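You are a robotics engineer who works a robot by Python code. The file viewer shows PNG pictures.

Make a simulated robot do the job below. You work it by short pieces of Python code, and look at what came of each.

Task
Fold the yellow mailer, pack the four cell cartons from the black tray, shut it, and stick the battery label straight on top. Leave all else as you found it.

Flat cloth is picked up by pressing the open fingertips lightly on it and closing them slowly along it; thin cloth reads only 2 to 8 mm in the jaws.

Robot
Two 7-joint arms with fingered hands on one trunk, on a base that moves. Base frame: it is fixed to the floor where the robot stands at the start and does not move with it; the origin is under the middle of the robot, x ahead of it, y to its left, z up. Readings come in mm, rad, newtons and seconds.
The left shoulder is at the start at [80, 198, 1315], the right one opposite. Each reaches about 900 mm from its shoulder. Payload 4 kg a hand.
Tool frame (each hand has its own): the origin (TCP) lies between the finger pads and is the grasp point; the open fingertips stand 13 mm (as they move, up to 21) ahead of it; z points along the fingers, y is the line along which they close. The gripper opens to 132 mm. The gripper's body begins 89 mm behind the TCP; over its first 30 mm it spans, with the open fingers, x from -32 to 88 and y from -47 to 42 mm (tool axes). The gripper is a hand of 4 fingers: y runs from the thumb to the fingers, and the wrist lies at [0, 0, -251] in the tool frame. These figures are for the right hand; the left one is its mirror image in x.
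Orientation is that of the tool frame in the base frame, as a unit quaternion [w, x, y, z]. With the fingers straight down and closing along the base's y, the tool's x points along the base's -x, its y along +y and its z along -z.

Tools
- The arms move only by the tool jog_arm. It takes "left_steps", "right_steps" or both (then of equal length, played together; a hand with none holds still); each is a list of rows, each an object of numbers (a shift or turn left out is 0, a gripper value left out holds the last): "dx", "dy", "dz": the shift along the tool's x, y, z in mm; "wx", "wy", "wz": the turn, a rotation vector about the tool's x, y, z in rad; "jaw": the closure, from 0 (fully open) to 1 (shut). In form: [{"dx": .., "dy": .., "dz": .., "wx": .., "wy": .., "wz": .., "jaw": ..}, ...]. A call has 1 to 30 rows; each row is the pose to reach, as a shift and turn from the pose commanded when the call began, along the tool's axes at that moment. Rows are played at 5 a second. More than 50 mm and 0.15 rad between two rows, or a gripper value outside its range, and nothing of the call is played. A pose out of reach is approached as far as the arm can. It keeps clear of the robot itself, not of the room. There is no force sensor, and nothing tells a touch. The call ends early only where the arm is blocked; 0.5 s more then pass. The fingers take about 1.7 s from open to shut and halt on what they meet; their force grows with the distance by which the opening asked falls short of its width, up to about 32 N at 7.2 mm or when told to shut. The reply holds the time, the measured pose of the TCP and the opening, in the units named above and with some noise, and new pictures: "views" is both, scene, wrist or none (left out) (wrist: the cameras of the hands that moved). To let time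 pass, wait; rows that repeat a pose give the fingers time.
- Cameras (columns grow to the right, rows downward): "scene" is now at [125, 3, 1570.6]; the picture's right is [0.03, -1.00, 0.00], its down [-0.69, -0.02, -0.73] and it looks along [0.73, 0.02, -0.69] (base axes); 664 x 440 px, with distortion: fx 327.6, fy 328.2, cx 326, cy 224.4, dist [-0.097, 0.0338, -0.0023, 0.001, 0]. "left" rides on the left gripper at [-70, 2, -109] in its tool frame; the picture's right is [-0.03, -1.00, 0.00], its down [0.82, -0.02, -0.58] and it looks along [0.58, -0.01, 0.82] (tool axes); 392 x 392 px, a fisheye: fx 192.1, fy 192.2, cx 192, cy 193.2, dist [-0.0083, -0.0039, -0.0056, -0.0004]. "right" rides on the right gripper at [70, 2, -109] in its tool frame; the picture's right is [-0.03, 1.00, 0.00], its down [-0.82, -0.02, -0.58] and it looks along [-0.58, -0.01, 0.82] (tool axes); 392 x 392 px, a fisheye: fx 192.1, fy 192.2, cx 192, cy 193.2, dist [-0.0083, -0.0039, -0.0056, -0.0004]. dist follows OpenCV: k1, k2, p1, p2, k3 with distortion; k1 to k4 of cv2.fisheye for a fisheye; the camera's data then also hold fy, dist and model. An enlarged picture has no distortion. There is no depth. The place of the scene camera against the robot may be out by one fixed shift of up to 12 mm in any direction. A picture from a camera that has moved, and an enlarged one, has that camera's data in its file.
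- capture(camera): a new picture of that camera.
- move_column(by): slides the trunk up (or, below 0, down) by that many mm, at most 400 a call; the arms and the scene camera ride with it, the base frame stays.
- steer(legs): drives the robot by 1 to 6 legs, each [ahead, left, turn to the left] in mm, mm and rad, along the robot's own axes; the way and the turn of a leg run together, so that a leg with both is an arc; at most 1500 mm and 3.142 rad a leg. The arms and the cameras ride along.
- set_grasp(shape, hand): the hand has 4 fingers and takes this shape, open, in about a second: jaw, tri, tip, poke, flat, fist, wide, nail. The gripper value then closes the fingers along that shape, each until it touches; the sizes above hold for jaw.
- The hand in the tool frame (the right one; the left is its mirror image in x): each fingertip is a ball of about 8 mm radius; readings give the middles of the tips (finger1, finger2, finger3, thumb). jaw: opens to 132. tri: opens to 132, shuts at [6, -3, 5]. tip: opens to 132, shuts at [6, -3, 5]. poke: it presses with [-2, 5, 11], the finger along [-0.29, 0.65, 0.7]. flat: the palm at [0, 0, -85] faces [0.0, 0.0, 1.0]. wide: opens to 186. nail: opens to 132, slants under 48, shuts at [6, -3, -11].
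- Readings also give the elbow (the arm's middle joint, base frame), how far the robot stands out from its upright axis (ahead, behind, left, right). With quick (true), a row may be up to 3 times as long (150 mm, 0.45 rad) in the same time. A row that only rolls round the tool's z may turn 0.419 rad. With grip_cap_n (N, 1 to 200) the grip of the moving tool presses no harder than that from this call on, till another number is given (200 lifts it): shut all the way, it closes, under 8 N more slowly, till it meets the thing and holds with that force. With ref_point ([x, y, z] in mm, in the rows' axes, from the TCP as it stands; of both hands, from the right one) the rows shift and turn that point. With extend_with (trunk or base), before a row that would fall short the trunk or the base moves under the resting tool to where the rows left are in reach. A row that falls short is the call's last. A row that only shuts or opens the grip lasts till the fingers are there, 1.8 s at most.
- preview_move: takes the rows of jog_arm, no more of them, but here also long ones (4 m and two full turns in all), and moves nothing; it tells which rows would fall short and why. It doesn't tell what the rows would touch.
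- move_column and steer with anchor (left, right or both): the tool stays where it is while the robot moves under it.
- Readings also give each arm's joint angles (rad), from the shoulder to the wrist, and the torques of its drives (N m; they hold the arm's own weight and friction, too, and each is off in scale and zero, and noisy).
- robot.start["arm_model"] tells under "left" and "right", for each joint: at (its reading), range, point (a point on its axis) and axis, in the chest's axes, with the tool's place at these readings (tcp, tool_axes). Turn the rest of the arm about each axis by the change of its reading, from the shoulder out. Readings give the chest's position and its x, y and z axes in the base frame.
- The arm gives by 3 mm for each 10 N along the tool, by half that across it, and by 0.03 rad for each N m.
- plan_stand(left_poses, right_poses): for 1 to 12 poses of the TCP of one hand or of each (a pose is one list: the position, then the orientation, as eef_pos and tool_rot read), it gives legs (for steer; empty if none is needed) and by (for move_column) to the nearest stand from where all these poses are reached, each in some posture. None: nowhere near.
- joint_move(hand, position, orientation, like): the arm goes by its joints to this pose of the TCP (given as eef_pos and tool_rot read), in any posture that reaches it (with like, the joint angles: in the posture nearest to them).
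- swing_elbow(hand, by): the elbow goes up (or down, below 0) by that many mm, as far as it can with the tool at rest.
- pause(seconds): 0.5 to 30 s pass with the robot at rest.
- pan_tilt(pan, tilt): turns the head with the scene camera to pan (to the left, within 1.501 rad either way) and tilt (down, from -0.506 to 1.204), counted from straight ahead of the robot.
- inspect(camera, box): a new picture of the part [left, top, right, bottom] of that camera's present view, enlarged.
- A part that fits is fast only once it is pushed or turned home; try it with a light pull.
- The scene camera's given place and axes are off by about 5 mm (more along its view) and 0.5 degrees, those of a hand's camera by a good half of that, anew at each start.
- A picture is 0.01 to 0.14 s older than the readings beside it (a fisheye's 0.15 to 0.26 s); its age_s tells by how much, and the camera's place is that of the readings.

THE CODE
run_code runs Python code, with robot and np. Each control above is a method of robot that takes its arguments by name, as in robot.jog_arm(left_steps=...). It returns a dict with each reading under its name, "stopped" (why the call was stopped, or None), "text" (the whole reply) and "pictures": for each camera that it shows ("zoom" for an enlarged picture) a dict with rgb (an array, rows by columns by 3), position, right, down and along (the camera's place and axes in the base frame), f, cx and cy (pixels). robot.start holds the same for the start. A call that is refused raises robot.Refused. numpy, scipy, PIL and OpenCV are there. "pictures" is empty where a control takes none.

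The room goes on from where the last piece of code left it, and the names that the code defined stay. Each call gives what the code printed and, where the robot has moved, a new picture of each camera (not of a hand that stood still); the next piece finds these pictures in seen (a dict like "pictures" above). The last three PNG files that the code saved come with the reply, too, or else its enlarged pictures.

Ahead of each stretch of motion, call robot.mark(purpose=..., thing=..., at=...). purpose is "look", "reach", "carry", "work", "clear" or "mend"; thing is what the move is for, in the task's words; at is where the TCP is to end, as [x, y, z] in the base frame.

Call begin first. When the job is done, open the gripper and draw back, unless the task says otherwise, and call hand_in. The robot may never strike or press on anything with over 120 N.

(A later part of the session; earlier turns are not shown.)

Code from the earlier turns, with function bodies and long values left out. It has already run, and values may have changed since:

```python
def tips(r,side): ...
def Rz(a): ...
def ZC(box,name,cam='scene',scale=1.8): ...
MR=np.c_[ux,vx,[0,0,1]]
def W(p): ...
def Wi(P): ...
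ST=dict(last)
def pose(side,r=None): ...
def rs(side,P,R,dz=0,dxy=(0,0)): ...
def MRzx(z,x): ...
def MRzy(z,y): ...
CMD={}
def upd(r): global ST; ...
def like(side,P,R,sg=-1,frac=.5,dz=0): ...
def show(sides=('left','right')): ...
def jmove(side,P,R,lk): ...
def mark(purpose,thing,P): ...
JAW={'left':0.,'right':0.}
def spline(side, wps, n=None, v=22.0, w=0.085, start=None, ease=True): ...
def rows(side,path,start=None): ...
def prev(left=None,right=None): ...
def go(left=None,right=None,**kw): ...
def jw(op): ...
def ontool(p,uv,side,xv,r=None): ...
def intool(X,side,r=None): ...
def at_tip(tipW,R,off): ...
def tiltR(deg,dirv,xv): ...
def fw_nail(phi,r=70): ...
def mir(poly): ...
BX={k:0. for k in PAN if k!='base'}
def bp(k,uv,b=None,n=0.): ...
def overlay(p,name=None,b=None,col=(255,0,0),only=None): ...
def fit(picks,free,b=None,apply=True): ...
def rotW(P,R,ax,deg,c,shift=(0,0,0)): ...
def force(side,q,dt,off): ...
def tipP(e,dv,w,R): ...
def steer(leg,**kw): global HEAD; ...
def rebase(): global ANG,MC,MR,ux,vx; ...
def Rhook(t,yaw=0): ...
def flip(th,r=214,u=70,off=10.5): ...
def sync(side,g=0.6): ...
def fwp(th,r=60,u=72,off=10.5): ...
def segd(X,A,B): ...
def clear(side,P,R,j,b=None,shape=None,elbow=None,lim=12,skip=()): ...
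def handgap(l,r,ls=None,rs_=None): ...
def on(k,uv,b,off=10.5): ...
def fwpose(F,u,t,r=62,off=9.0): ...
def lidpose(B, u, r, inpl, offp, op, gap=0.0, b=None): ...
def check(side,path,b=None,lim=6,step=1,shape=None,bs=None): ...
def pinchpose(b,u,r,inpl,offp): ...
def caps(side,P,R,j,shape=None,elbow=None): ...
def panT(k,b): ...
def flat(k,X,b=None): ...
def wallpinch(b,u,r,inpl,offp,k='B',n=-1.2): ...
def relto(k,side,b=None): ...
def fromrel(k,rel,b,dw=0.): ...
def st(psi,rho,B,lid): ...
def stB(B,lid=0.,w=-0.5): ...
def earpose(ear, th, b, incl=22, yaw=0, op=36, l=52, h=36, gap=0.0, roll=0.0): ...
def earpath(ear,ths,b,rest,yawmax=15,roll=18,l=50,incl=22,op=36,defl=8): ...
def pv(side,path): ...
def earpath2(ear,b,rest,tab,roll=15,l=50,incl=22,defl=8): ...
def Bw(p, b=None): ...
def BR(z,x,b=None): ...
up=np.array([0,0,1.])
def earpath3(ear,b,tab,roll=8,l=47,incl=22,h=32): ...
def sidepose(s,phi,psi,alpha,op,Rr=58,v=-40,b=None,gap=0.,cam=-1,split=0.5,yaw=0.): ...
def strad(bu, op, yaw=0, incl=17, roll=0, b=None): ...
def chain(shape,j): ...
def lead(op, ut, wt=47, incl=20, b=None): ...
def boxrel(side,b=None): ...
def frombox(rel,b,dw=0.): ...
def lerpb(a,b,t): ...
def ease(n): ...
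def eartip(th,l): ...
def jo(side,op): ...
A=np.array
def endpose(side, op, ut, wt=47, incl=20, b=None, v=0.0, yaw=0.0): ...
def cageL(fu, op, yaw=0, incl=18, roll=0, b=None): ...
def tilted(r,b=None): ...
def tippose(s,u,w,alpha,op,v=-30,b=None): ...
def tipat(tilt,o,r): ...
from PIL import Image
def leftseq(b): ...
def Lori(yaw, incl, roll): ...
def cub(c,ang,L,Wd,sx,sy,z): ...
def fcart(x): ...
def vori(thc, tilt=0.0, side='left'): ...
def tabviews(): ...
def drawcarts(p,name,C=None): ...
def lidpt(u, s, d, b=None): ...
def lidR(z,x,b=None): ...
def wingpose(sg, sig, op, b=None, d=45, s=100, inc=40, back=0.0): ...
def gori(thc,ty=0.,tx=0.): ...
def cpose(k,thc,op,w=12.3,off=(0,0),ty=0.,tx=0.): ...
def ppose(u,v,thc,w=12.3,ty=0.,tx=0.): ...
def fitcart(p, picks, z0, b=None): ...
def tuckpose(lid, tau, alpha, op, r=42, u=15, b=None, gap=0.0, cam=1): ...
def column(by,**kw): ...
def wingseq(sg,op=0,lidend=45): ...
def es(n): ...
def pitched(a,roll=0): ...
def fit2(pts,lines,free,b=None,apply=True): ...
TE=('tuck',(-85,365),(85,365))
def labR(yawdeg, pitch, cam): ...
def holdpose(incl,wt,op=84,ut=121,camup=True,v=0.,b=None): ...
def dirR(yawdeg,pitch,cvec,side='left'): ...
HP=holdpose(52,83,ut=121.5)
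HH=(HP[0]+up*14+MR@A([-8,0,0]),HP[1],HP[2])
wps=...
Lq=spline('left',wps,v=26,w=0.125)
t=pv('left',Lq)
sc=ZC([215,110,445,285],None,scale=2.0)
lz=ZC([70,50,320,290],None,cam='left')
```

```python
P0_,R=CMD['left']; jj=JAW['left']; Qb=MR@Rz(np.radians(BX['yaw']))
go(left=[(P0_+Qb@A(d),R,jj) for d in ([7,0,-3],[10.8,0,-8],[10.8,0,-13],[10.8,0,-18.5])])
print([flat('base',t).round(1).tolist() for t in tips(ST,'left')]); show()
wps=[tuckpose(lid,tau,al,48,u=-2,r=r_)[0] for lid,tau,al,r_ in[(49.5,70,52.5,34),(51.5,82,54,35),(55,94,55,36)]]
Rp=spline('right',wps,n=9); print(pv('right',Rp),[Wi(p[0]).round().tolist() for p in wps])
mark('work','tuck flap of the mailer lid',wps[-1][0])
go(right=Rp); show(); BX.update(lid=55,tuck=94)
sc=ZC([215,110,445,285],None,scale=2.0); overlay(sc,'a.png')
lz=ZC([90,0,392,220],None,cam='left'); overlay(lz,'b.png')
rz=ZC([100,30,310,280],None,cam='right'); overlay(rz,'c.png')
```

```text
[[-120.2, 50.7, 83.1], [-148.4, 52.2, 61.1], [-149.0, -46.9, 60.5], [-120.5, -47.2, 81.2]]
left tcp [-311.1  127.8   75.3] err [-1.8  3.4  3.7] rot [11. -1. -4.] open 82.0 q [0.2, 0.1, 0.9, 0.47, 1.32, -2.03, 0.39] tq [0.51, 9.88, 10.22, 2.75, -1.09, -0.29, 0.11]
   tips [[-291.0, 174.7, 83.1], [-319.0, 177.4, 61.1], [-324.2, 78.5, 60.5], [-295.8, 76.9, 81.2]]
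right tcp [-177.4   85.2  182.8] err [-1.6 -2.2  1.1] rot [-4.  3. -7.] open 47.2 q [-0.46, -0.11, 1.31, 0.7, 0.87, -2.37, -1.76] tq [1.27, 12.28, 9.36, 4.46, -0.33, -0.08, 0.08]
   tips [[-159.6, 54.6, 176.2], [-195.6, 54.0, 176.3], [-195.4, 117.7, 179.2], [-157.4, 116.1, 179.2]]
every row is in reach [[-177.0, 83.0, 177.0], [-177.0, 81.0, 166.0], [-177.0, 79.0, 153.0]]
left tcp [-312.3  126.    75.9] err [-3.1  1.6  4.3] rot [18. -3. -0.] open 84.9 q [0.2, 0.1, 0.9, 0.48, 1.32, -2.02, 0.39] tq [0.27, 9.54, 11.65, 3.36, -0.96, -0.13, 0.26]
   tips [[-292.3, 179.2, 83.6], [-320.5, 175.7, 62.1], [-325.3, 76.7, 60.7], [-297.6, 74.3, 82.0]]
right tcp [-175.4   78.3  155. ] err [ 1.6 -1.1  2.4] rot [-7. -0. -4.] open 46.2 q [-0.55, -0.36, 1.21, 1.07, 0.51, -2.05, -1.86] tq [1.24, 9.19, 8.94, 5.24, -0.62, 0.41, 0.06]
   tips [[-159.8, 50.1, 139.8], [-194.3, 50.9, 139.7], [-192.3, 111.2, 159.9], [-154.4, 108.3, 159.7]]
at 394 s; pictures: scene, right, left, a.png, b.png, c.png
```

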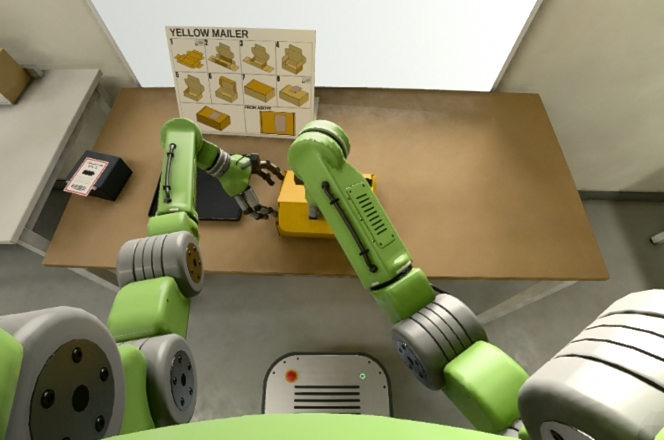

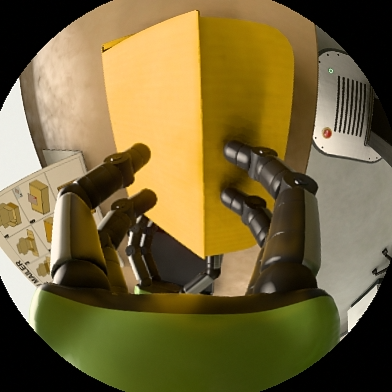

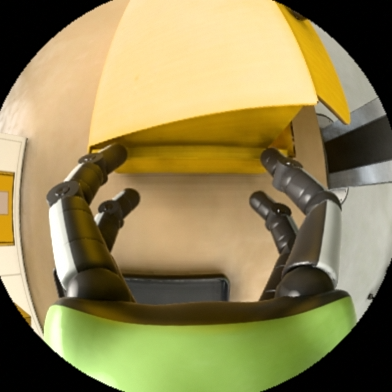

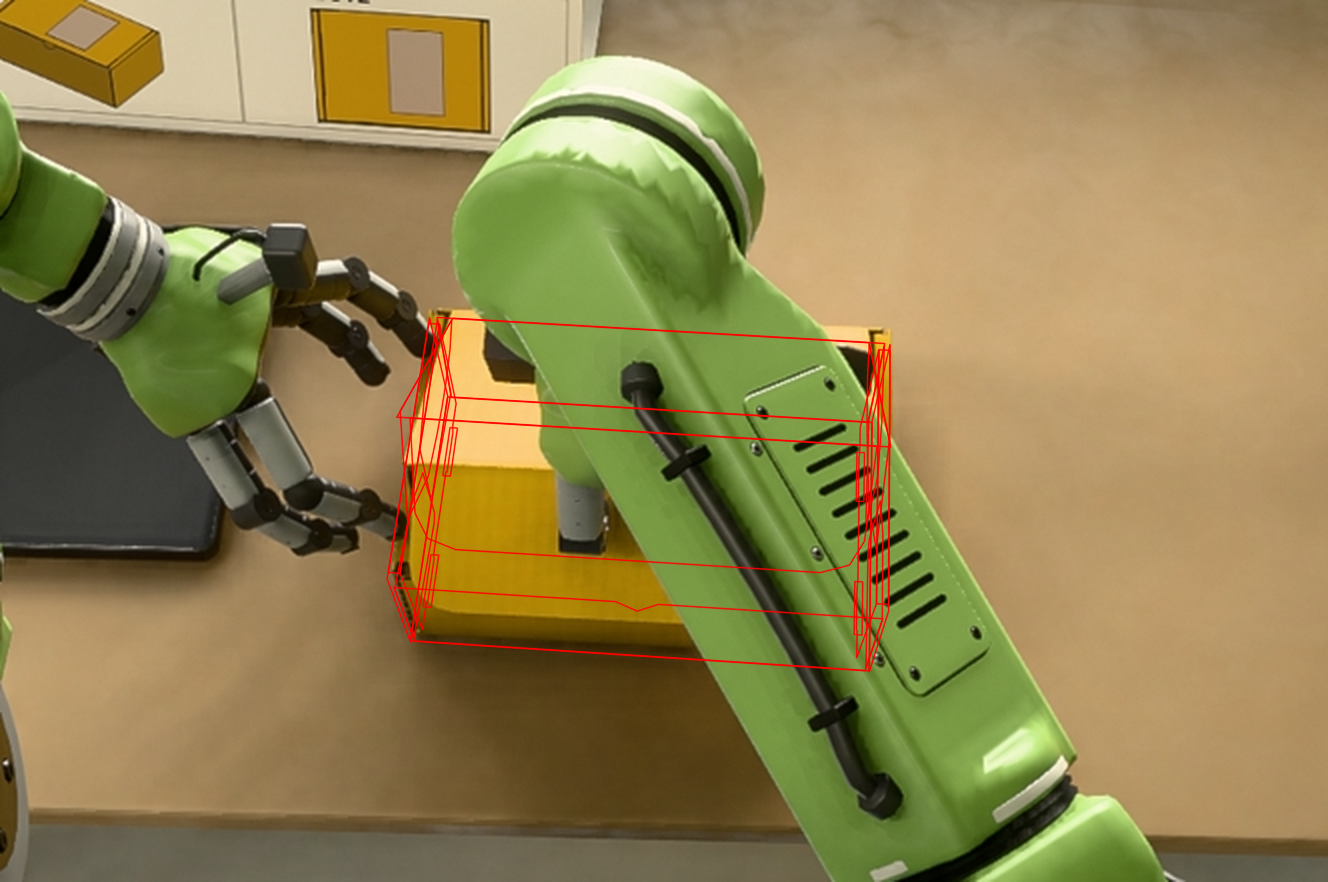

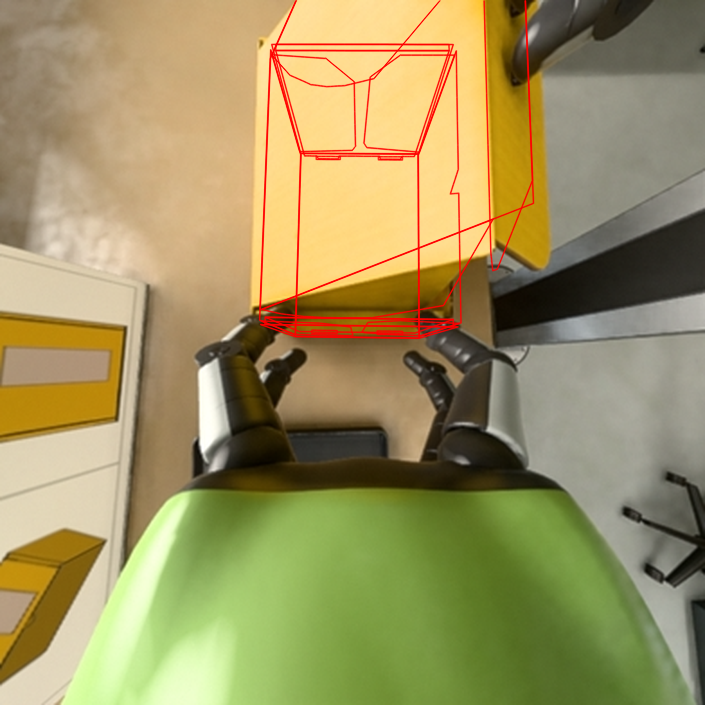

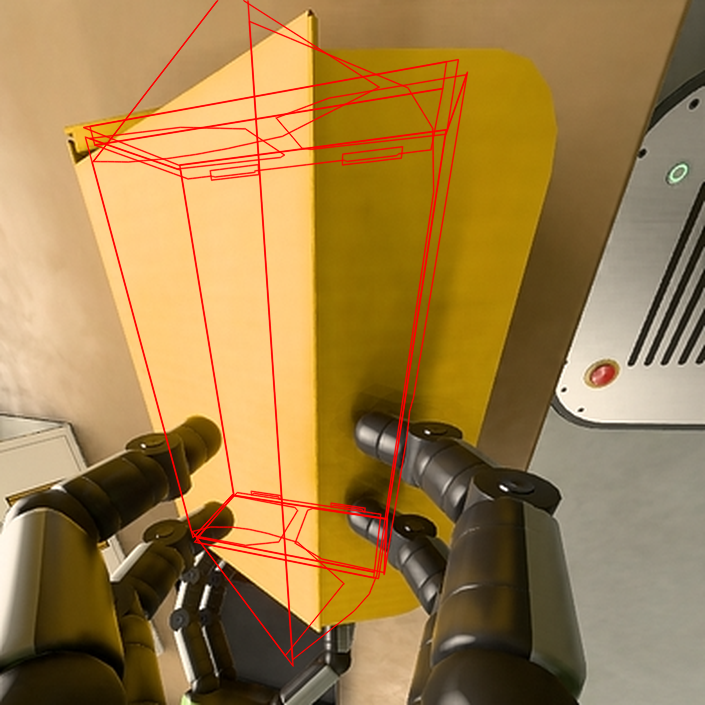

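```python
fit2([(sc,'lid',(-110,299),(407,464)),(sc,'B',(-118.3,149),(433,310)),(sc,'B',(118.3,149),(886,329)),(sc,'oL',(-194.5,-77.6),(394,570)),(rz,'lid',(110,299),(311,12)),(rz,'lid',(-110,299),(320,630)),(rz,'oR',(194.5,77.6),(67,130)),(lz,'lid',(-110,299),(490,257)),(lz,'B',(-118.3,149),(253,312))],
     [(sc,*TE,(460,613)),(sc,*TE,(670,622)),(rz,*TE,(543,240)),(rz,*TE,(492,420)),(lz,*TE,(546,150))],['u','v','yaw','lid','tuck','B'],b=dict(BX,lid=66,tuck=60))
overlay(sc,'a.png'); overlay(rz,'c.png')
print([flat('lid',t).round(1).tolist() for t in tips(ST,'right')],[flat('tuck',t).round(1).tolist() for t in tips(ST,'right')[:2]])
print('tuck tip',flat('base',W(bp('tuck',(0,365),BX))).round(1),'crease',flat('base',W(bp('tuck',(0,299),BX))).round(1),[flat('base',t).round(1).tolist() for t in tips(ST,'left')])
lz=ZC([200,30,380,210],'b.png',cam='left')
```

```text
{'u': -171.3, 'v': 125.4, 'yaw': -1.5, 'lid': 66.3, 'tuck': 46.3, 'B': 87.8} res [0, 1, 5, 0, -2, -1, 0, 0, 2, 0, 1, -1, 0, 0, 0, -1, 0, 8, 2, 1, 2, 2, -5]
[[13.5, 317.4, 7.0], [-21.0, 317.4, 7.1], [-20.6, 271.9, -37.4], [17.4, 273.5, -36.4]] [[13.5, 316.7, -8.4], [-21.0, 316.9, -8.4]]
tuck tip [  -0.  -117.2  115.1] crease [  0.  -55.4 138.1] [[-122.4, 50.6, 83.6], [-150.4, 46.3, 62.1], [-152.6, -52.8, 60.7], [-124.8, -54.4, 82.0]]
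at 394 s; pictures: a.png, c.png, b.png
```

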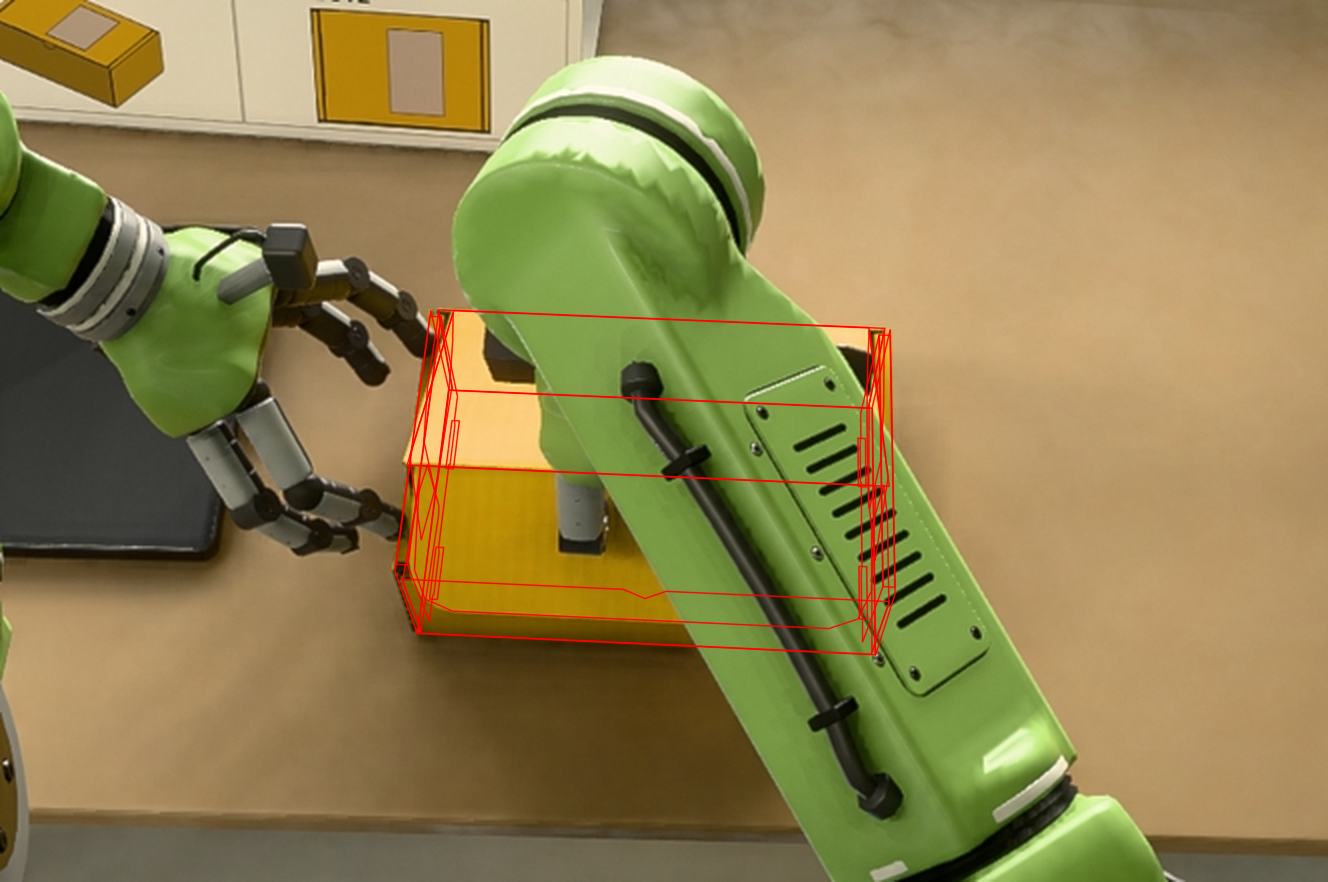

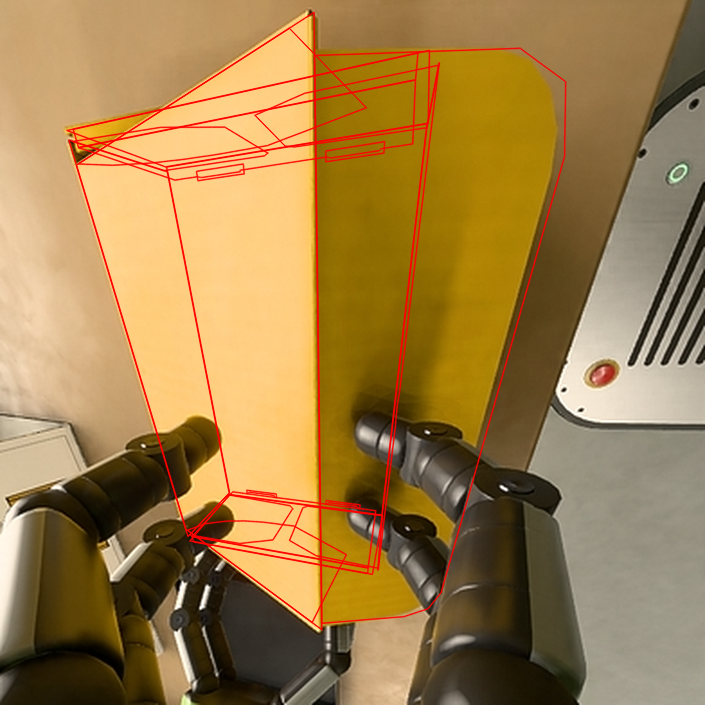

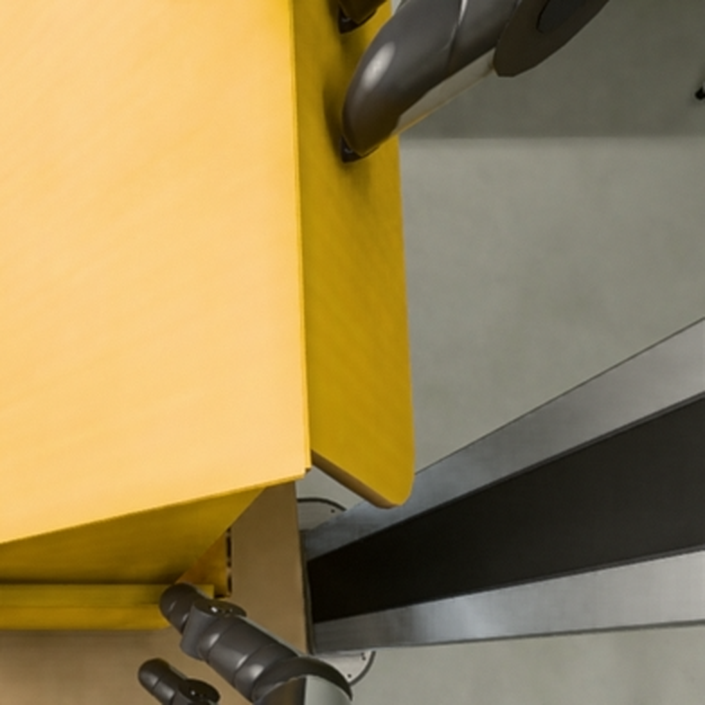

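```python
P0_,R=CMD['right']; jj=JAW['right']; Qb=MR@Rz(np.radians(BX['yaw']))
d=Qb@A([-8,-4,26.])
mark('mend','tuck flap of the mailer lid',P0_+d)
go(right=[(P0_+d*t,R,jj) for t in (.15,.4,.65,.88,1.)]); show()
sc=ZC([215,110,445,285],None,scale=2.0); overlay(sc,'a.png')
lz=ZC([180,0,392,212],None,cam='left'); overlay(lz,'b.png')
rz=ZC([100,30,310,280],None,cam='right'); overlay(rz,'c.png')
```

```text
left tcp [-311.2  127.7   74.7] err [-2.   3.4  3.1] rot [20. -5. -2.] open 84.7 q [0.2, 0.1, 0.9, 0.48, 1.32, -2.02, 0.39] tq [-0.07, 8.28, 10.96, 2.68, -1.0, -0.83, 0.22]
   tips [[-291.6, 178.5, 83.0], [-319.2, 177.5, 61.0], [-324.2, 78.5, 59.4], [-295.4, 76.5, 81.3]]
right tcp [-184.4   74.8  176. ] err [ 0.8 -0.9 -2.6] rot [-4. -0. -5.] open 47.5 q [-0.58, -0.36, 1.27, 1.06, 0.54, -2.12, -1.8] tq [0.79, 9.84, 9.99, 5.04, -0.24, -0.17, 0.13]
   tips [[-167.4, 45.0, 161.1], [-202.9, 48.6, 161.8], [-201.2, 107.7, 181.0], [-163.3, 104.7, 180.8]]
at 396 s; pictures: scene, right, a.png, b.png, c.png
```

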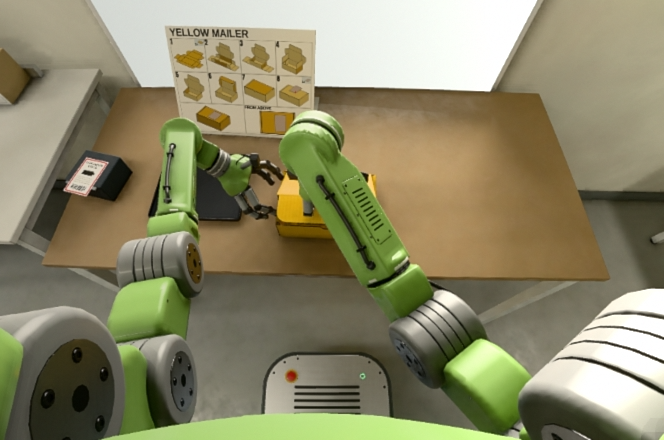

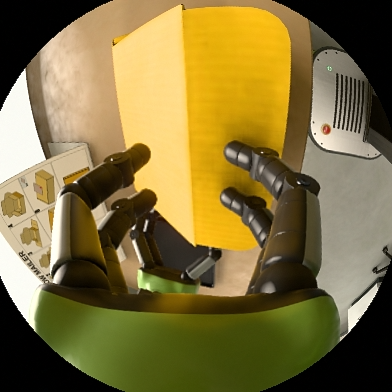

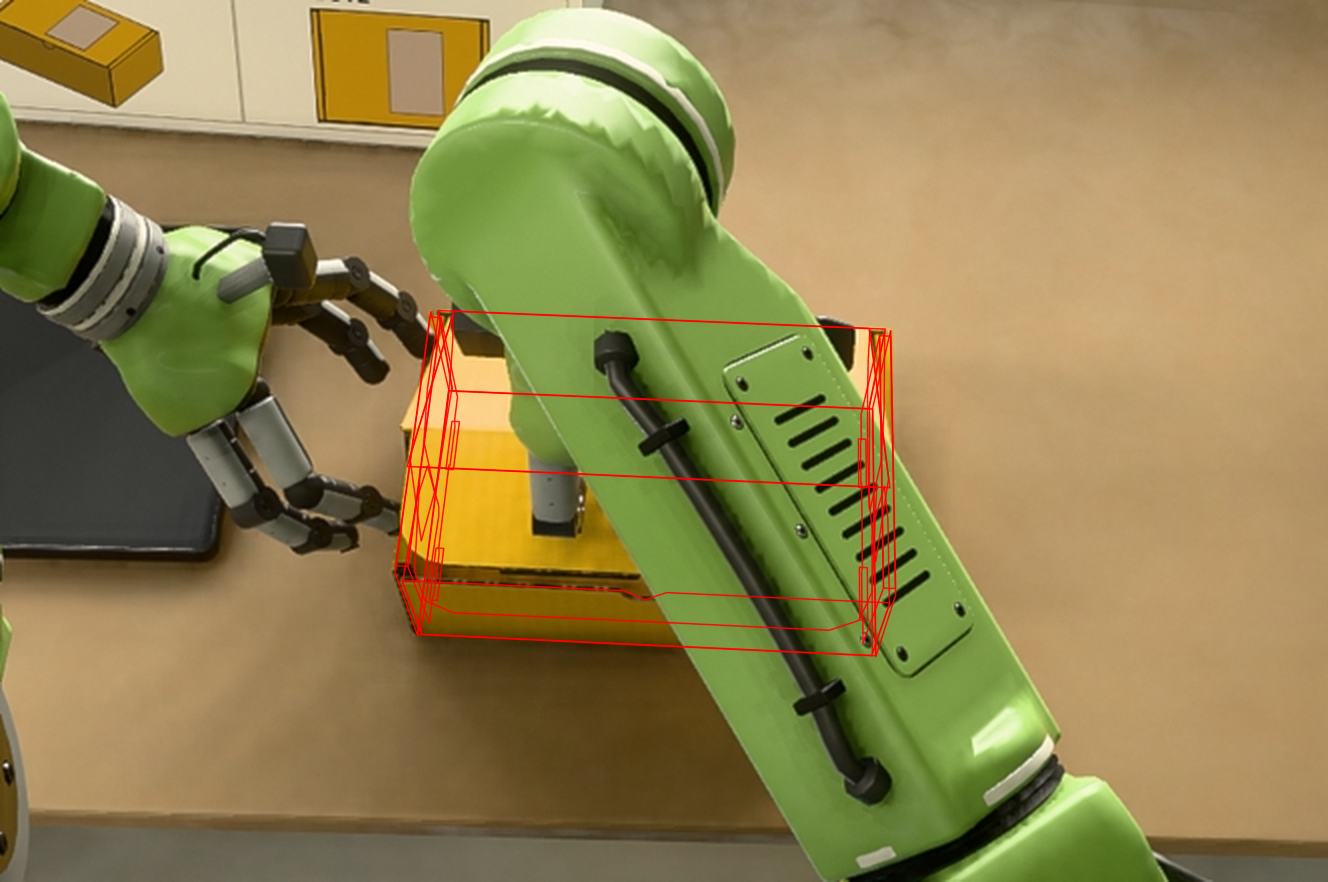

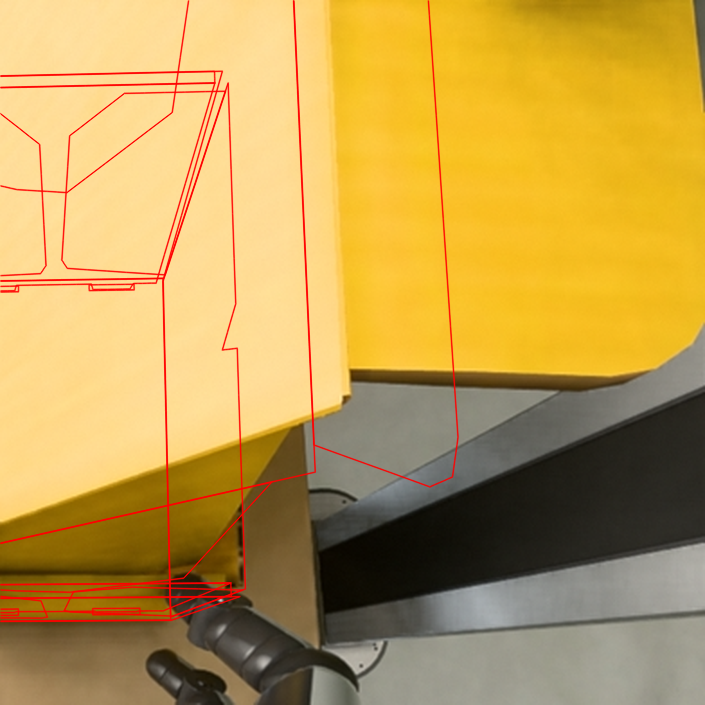

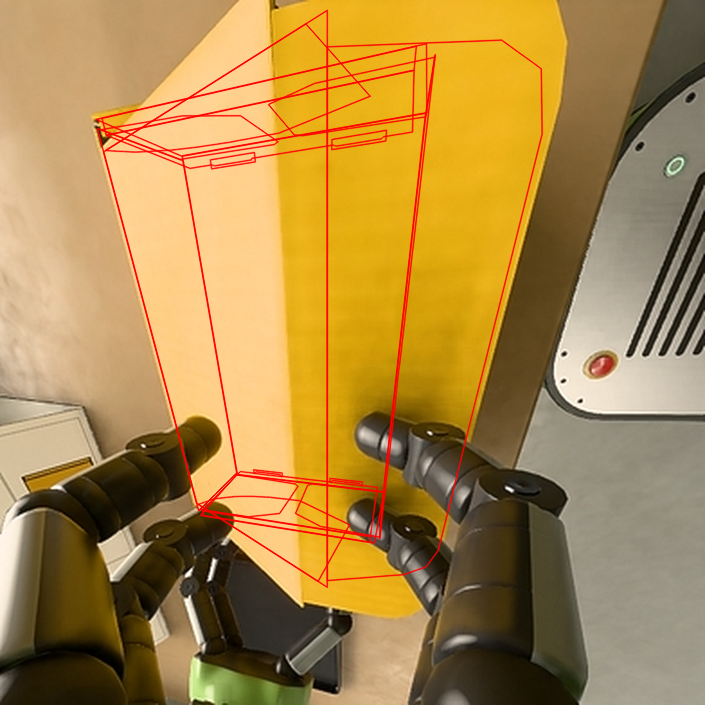

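```python
fit2([(sc,'lid',(-110,299),(403,427)),(rz,'lid',(-110,299),(302,606)),(lz,'lid',(-110,299),(348,402))],
     [(sc,*TE,(450,567)),(sc,*TE,(630,575)),(rz,*TE,(545,170)),(rz,*TE,(480,410)),(lz,*TE,(700,70))],['lid','tuck'],b=dict(BX,lid=57,tuck=40))
print([flat('lid',t).round(1).tolist() for t in tips(ST,'right')],[flat('tuck',t).round(1).tolist() for t in tips(ST,'right')[:2]])
print([flat('base',t).round(1).tolist() for t in tips(ST,'left')])
lz2=ZC([75,115,155,195],None,cam='left'); lz3=ZC([235,115,315,195],None,cam='left')
Image.fromarray(np.hstack([lz2['rgb'],lz3['rgb']])).save('a.png')
```

```text
{'lid': 58.9, 'tuck': 35.5} res [1, 1, 3, -2, -3, 2, 3, 3, 6, 4, 1]
[[6.1, 331.1, 13.8], [-29.6, 329.3, 11.7], [-29.4, 290.5, -36.8], [8.6, 292.0, -35.6]] [[6.1, 333.1, -7.5], [-29.6, 330.5, -8.1]]
[[-121.6, 49.9, 83.0], [-149.2, 48.1, 61.0], [-151.6, -50.9, 59.4], [-122.7, -52.2, 81.3]]
at 396 s; pictures: a.png
```

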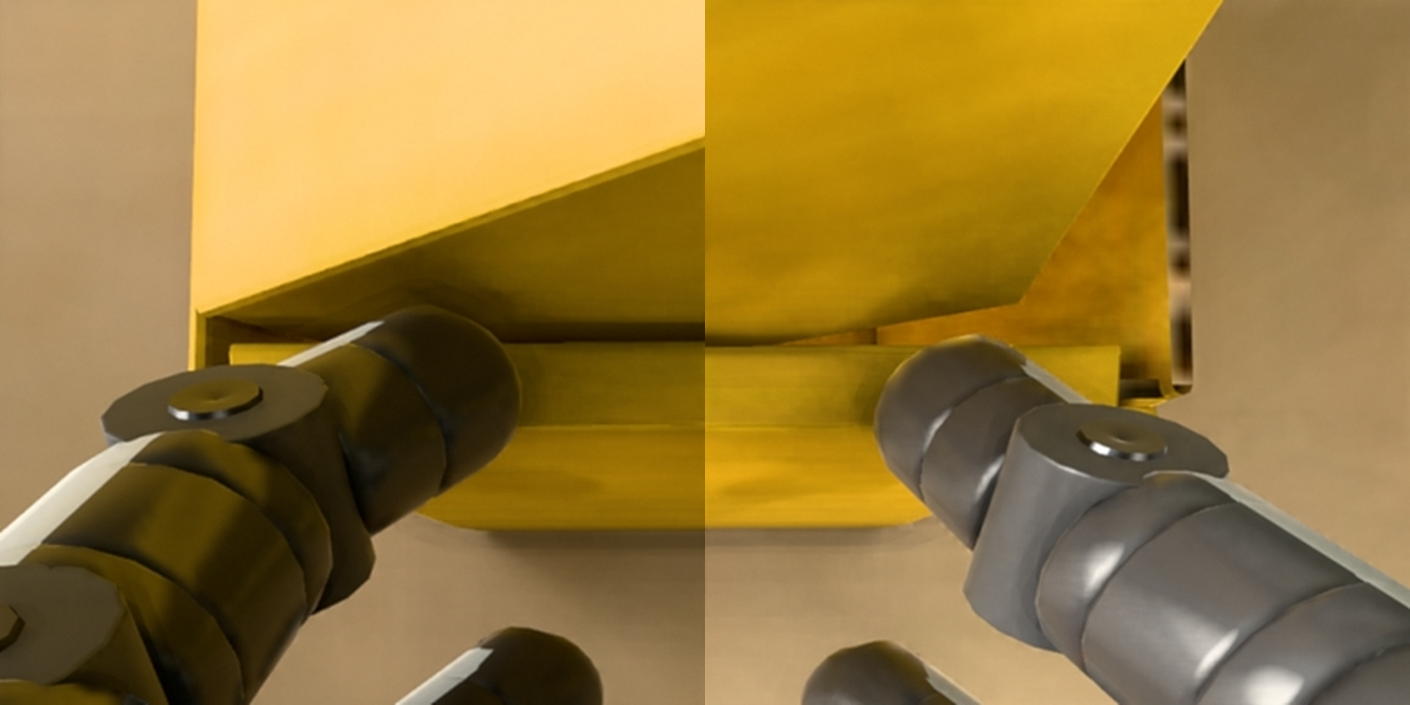

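```python
CMD['right']=(CMD['right'][0]+MR@A([0.5,-1,-1.]),CMD['right'][1])
wps=[tuckpose(59,35,al,op,u=u_,r=r_,gap=g)[0] for al,op,u_,r_,g in[(40,59,-18,39,0),(29,70,-24,46,0),(18.5,80,-30,53,-0.5)]]
Rp=spline('right',wps,n=10); print(pv('right',Rp)); check('right',Rp[-1:],b=dict(BX,tuck=35),lim=8)
P0_,R=CMD['left']; jj=JAW['left']; Qb=MR@Rz(np.radians(BX['yaw']))
Lq=[(P0_+Qb@A([2,0,-6.5])*min(1,(i+1)/4),R,jj) for i in range(10)]
print(min(handgap(Lq[-1],p)[0] for p in Rp))
go(left=Lq,right=Rp); show()
print([flat('base',t).round(1).tolist() for t in tips(ST,'left')])
sc=ZC([215,110,445,285],None,scale=2.0); overlay(sc,'a.png')
lz=ZC([180,0,392,212],None,cam='left'); overlay(lz,'b.png')
rz=ZC([90,20,310,280],None,cam='right'); overlay(rz,'c.png')
```

```text
every row is in reach
   right 0 {'lid:tip-': -3, 'tuck:tip+': -2}
73
left tcp [-310.9  130.5   75.1] err [-3.7  6.2 10. ] rot [ 28. -14.   1.] open 83.7 q [0.2, 0.12, 0.88, 0.47, 1.32, -2.01, 0.37] tq [-1.04, 3.98, 2.56, -0.1, -2.86, -1.34, 0.17]
   tips [[-291.9, 178.8, 83.7], [-319.0, 180.3, 61.7], [-323.6, 81.3, 59.2], [-295.4, 78.5, 81.3]]
right tcp [-203.4   75.7  157.9] err [-0.7  0.9  3.2] rot [-0.  1. -7.] open 78.1 q [-0.44, 0.24, 1.13, 0.31, 1.07, -2.44, -1.66] tq [0.75, 13.89, 9.52, 4.27, -0.06, -0.1, 0.07]
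   tips [[-186.4, 26.5, 164.7], [-222.0, 30.0, 165.3], [-219.3, 122.0, 141.1], [-182.9, 119.5, 141.7]]
[[-122.0, 50.2, 83.7], [-149.0, 51.0, 61.7], [-151.1, -48.1, 59.2], [-122.8, -50.2, 81.3]]
at 398 s; pictures: scene, right, a.png, b.png, c.png
```

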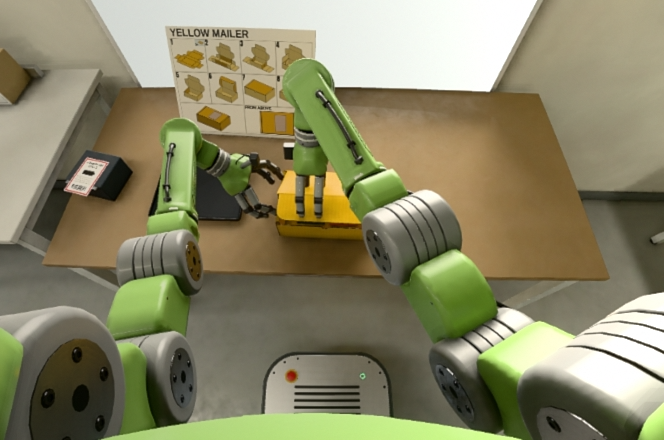

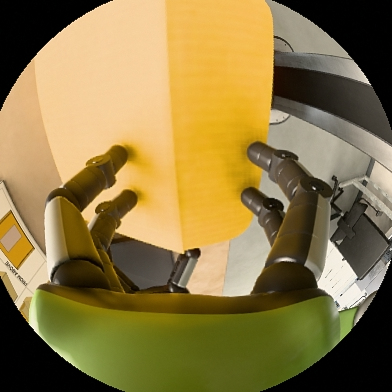

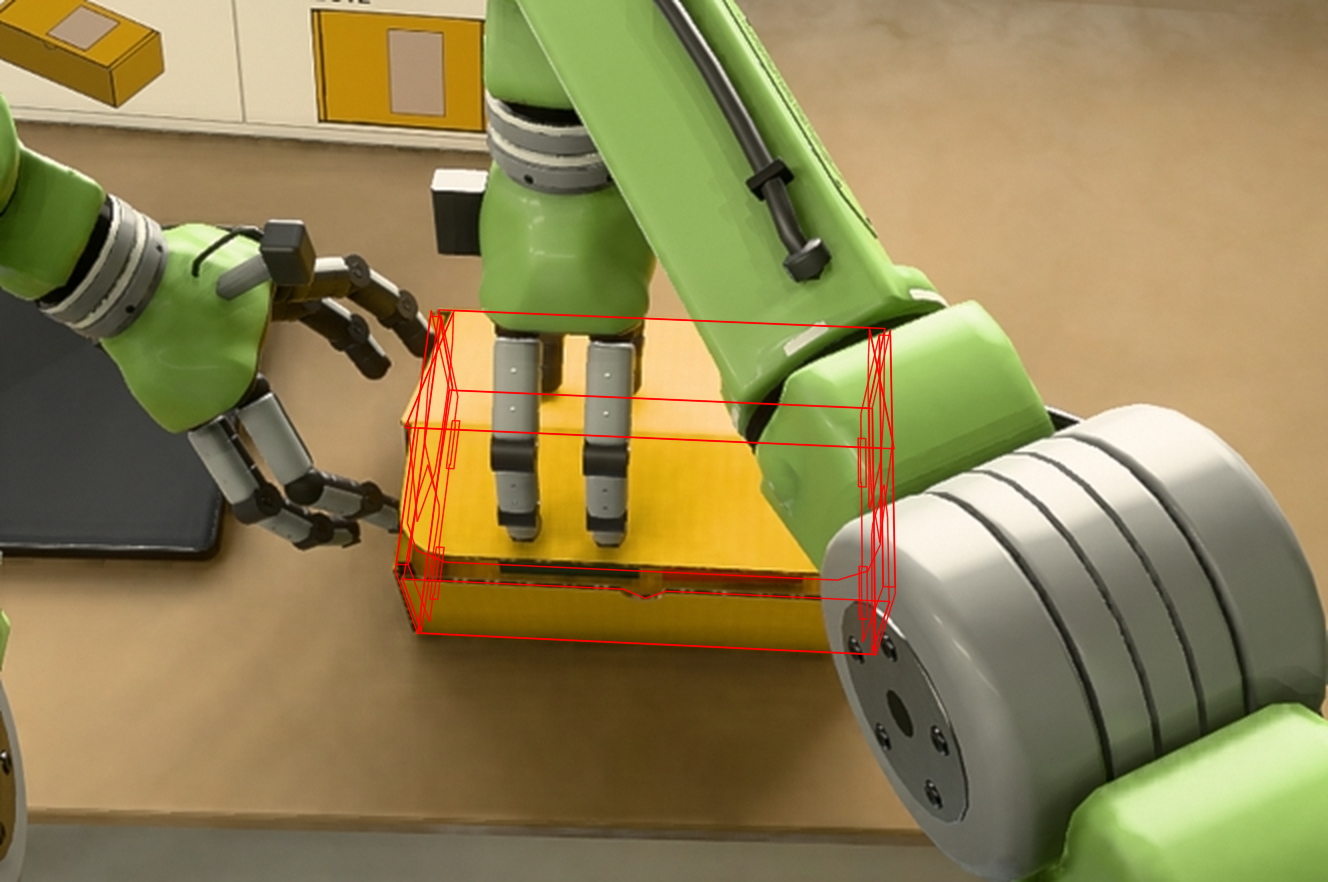

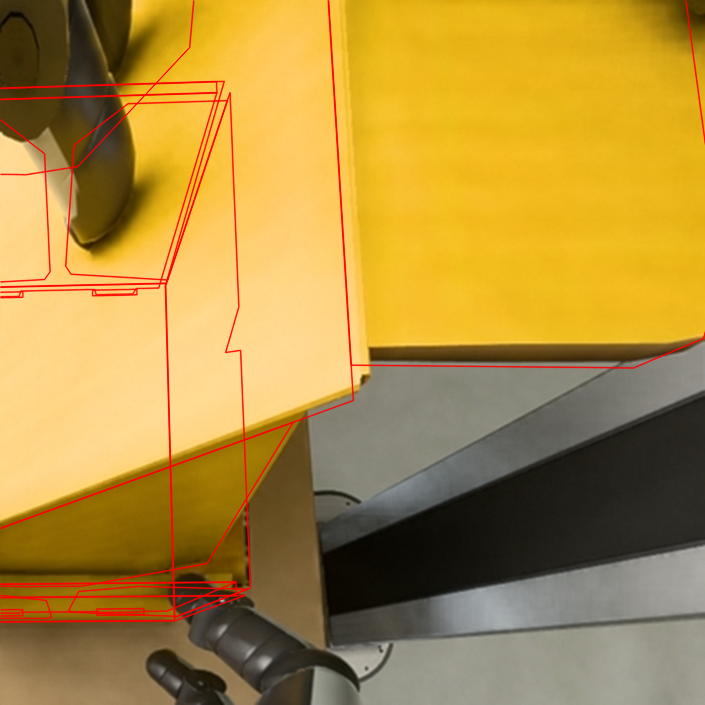

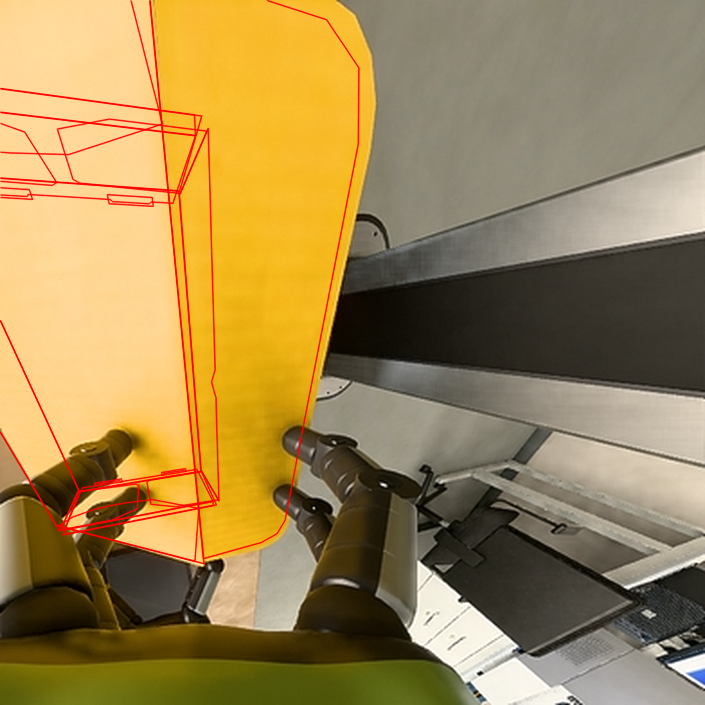

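```python
CMD['right']=(CMD['right'][0]+MR@A([0,0.5,1.5]),CMD['right'][1])
wps=[tuckpose(58,t,al,80,u=-30,r=r_)[0] for t,al,r_ in[(42,19,52),(53,21,51),(64,23,50),(76,26,49)]]
Rp=spline('right',wps,n=11); print(pv('right',Rp))
mark('work','tuck flap of the mailer lid',wps[-1][0])
go(right=Rp); show(); BX.update(lid=58,tuck=76)
sc=ZC([215,110,445,285],None,scale=2.0); overlay(sc,'a.png')
lz=ZC([180,0,392,212],None,cam='left'); overlay(lz,'b.png')
rz=ZC([90,20,310,280],None,cam='right'); overlay(rz,'c.png')
```

```text
every row is in reach
left tcp [-310.5  130.4   74.9] err [-3.3  6.   9.8] rot [ 19. -10.  -1.] open 82.5 q [0.2, 0.13, 0.87, 0.46, 1.32, -2.01, 0.38] tq [-0.73, 4.21, 4.16, 0.6, -2.85, -1.2, 0.01]
   tips [[-291.4, 178.7, 83.0], [-318.5, 180.1, 61.1], [-323.4, 81.1, 59.6], [-295.8, 79.2, 80.8]]
right tcp [-202.3   86.2  129.4] err [ 0.1 -1.1 -0.1] rot [-6.  4. -3.] open 81.5 q [-0.46, 0.17, 1.05, 0.47, 0.92, -2.3, -1.77] tq [0.97, 14.94, 9.91, 5.28, -0.39, 0.06, 0.1]
   tips [[-185.5, 36.5, 131.7], [-221.6, 38.0, 132.3], [-218.4, 134.0, 117.7], [-182.0, 131.6, 118.1]]
at 401 s; pictures: scene, right, a.png, b.png, c.png
```

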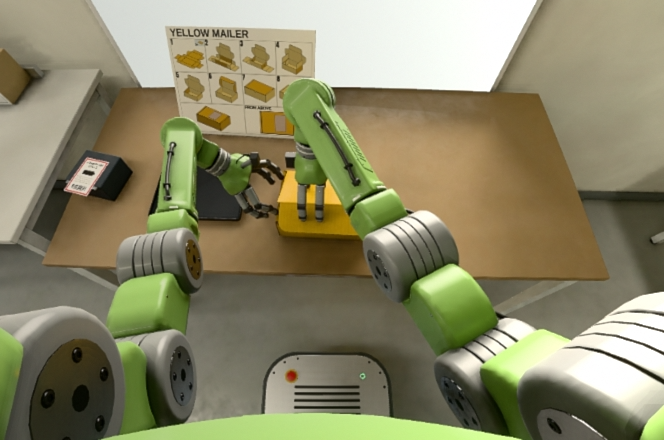

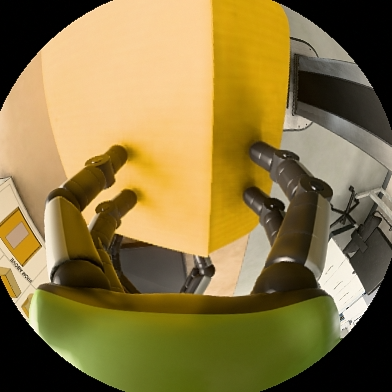

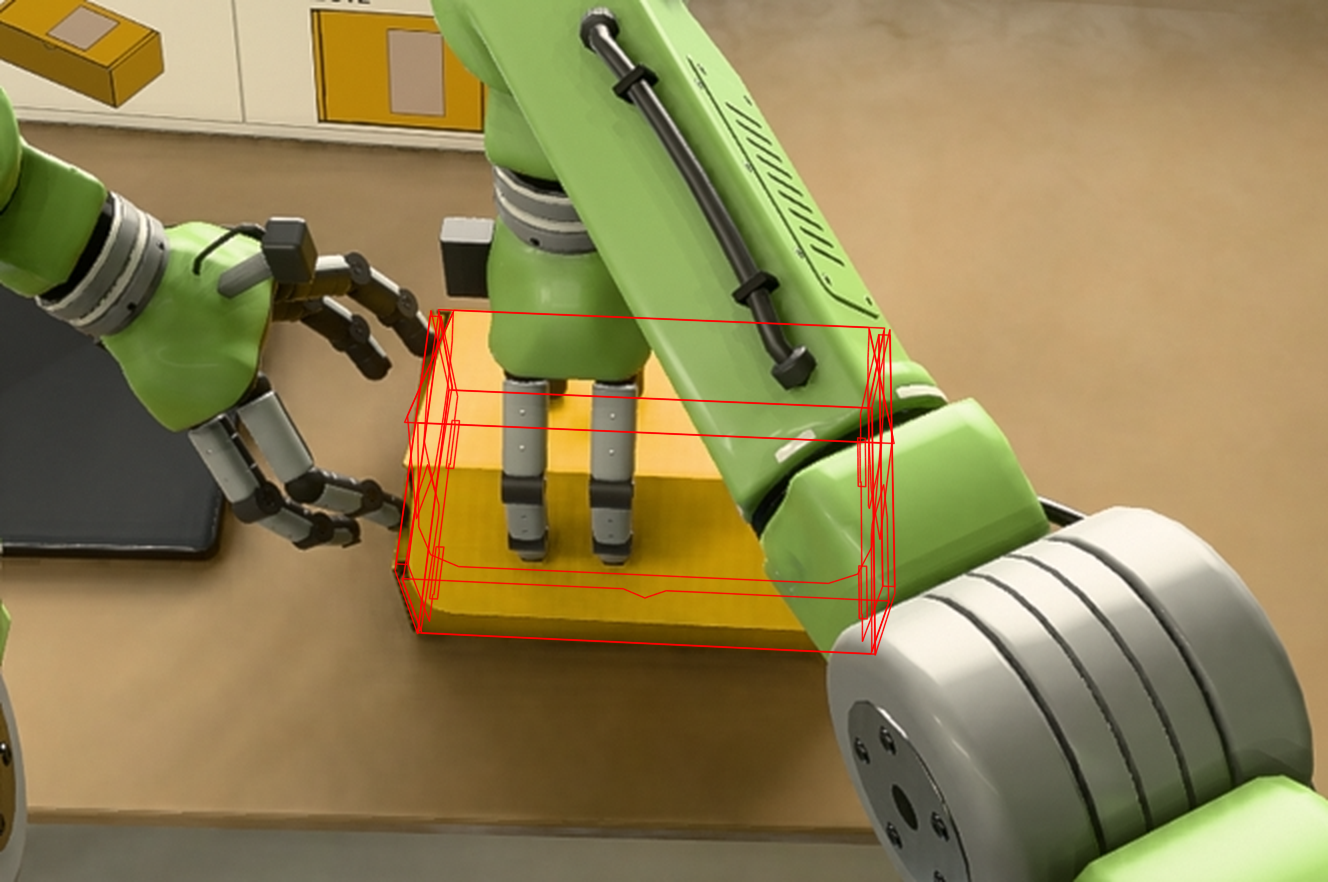

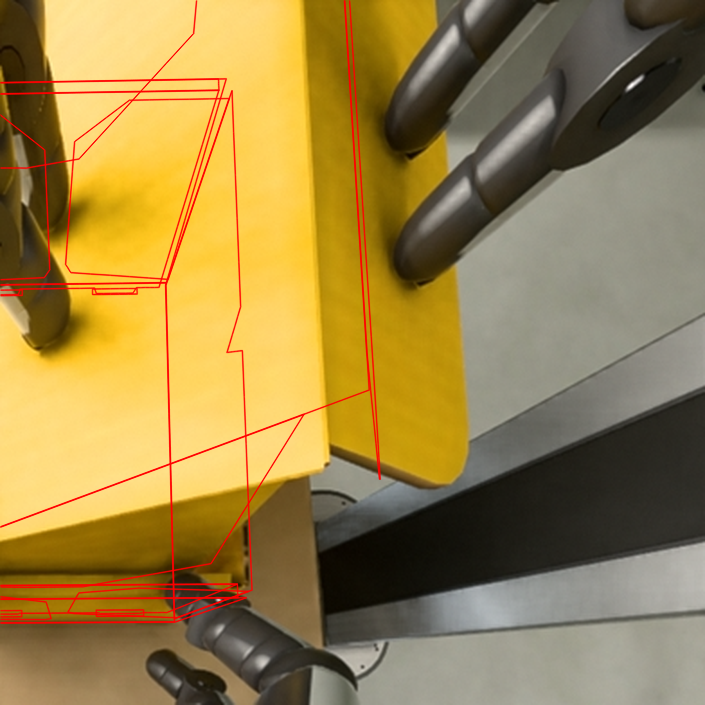

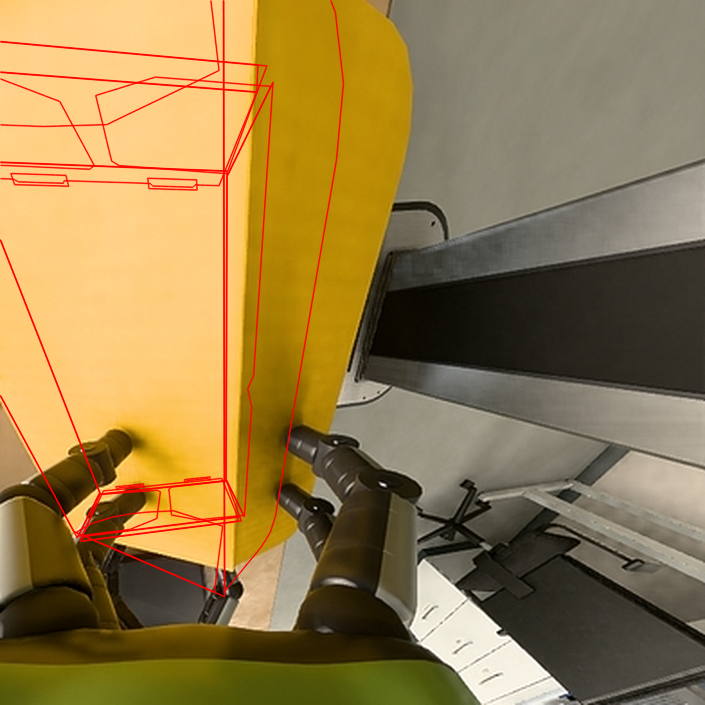

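```python
def bpose(lid,sB,alpha,op,u=-30,gap=0.,b=None):
    # right hand by its rear pair: on the lid's outer face at sB from the hinge
    b=dict(b or BX,lid=lid); Rl,tl=panT('lid',b); a=np.radians(alpha)
    z=A([0,-np.sin(a),np.cos(a)]); inn=A([0,np.cos(a),np.sin(a)])
    Pl_=A([u,149.3+sB,-9.2-gap])+inn*(8+op/2)-z*5.3
    return (W(Rl@Pl_+tl),MRzx(Rl@z,Rl@A([1.,0,0])),jw(op))
def apose(lid,sA,dA,alpha,op,u=-30,b=None):
    a=np.radians(alpha); return bpose(lid,sA-(16+op)*np.cos(a),alpha,op,u,-(dA-(16+op)*np.sin(a))-9.2,b)
wps=[bpose(58,100,21,82,gap=3),bpose(56.5,114,15,88),bpose(56,121,15,88)]
Rp=spline('right',wps,n=10); print(pv('right',Rp),[Wi(p[0]).round().tolist() for p in wps])
mark('mend','tuck flap of the mailer lid',wps[-1][0])
go(right=Rp); show(); BX.update(lid=56,tuck=33)
sc=ZC([215,110,445,285],None,scale=2.0); overlay(sc,'a.png')
lz=ZC([200,0,380,150],None,cam='left'); overlay(lz,'b.png')
rz=ZC([90,20,310,280],None,cam='right'); overlay(rz,'c.png')
```

```text
every row is in reach [[-202.0, 83.0, 155.0], [-203.0, 72.0, 170.0], [-203.0, 67.0, 175.0]]
left tcp [-310.   126.8   62. ] err [-2.8  2.5 -3.1] rot [-0.  5. -1.] open 82.6 q [0.19, 0.12, 0.87, 0.47, 1.3, -2.0, 0.38] tq [-0.44, 14.29, 17.03, 5.4, 0.55, 0.42, -0.07]
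   tips [[-290.8, 175.3, 68.9], [-318.9, 177.4, 47.8], [-323.1, 77.2, 47.8], [-294.4, 76.3, 69.3]]
right tcp [-204.2   67.2  174.1] err [-1.3  0.4 -1.3] rot [-3. -0. -2.] open 87.5 q [-0.43, 0.36, 1.14, 0.12, 1.19, -2.53, -1.61] tq [0.85, 16.96, 9.86, 4.65, 0.1, -0.09, 0.09]
   tips [[-188.0, 15.8, 188.3], [-223.7, 19.2, 188.4], [-221.6, 113.1, 149.7], [-183.5, 113.0, 150.7]]
at 403 s; pictures: scene, right, left, a.png, b.png, c.png
```

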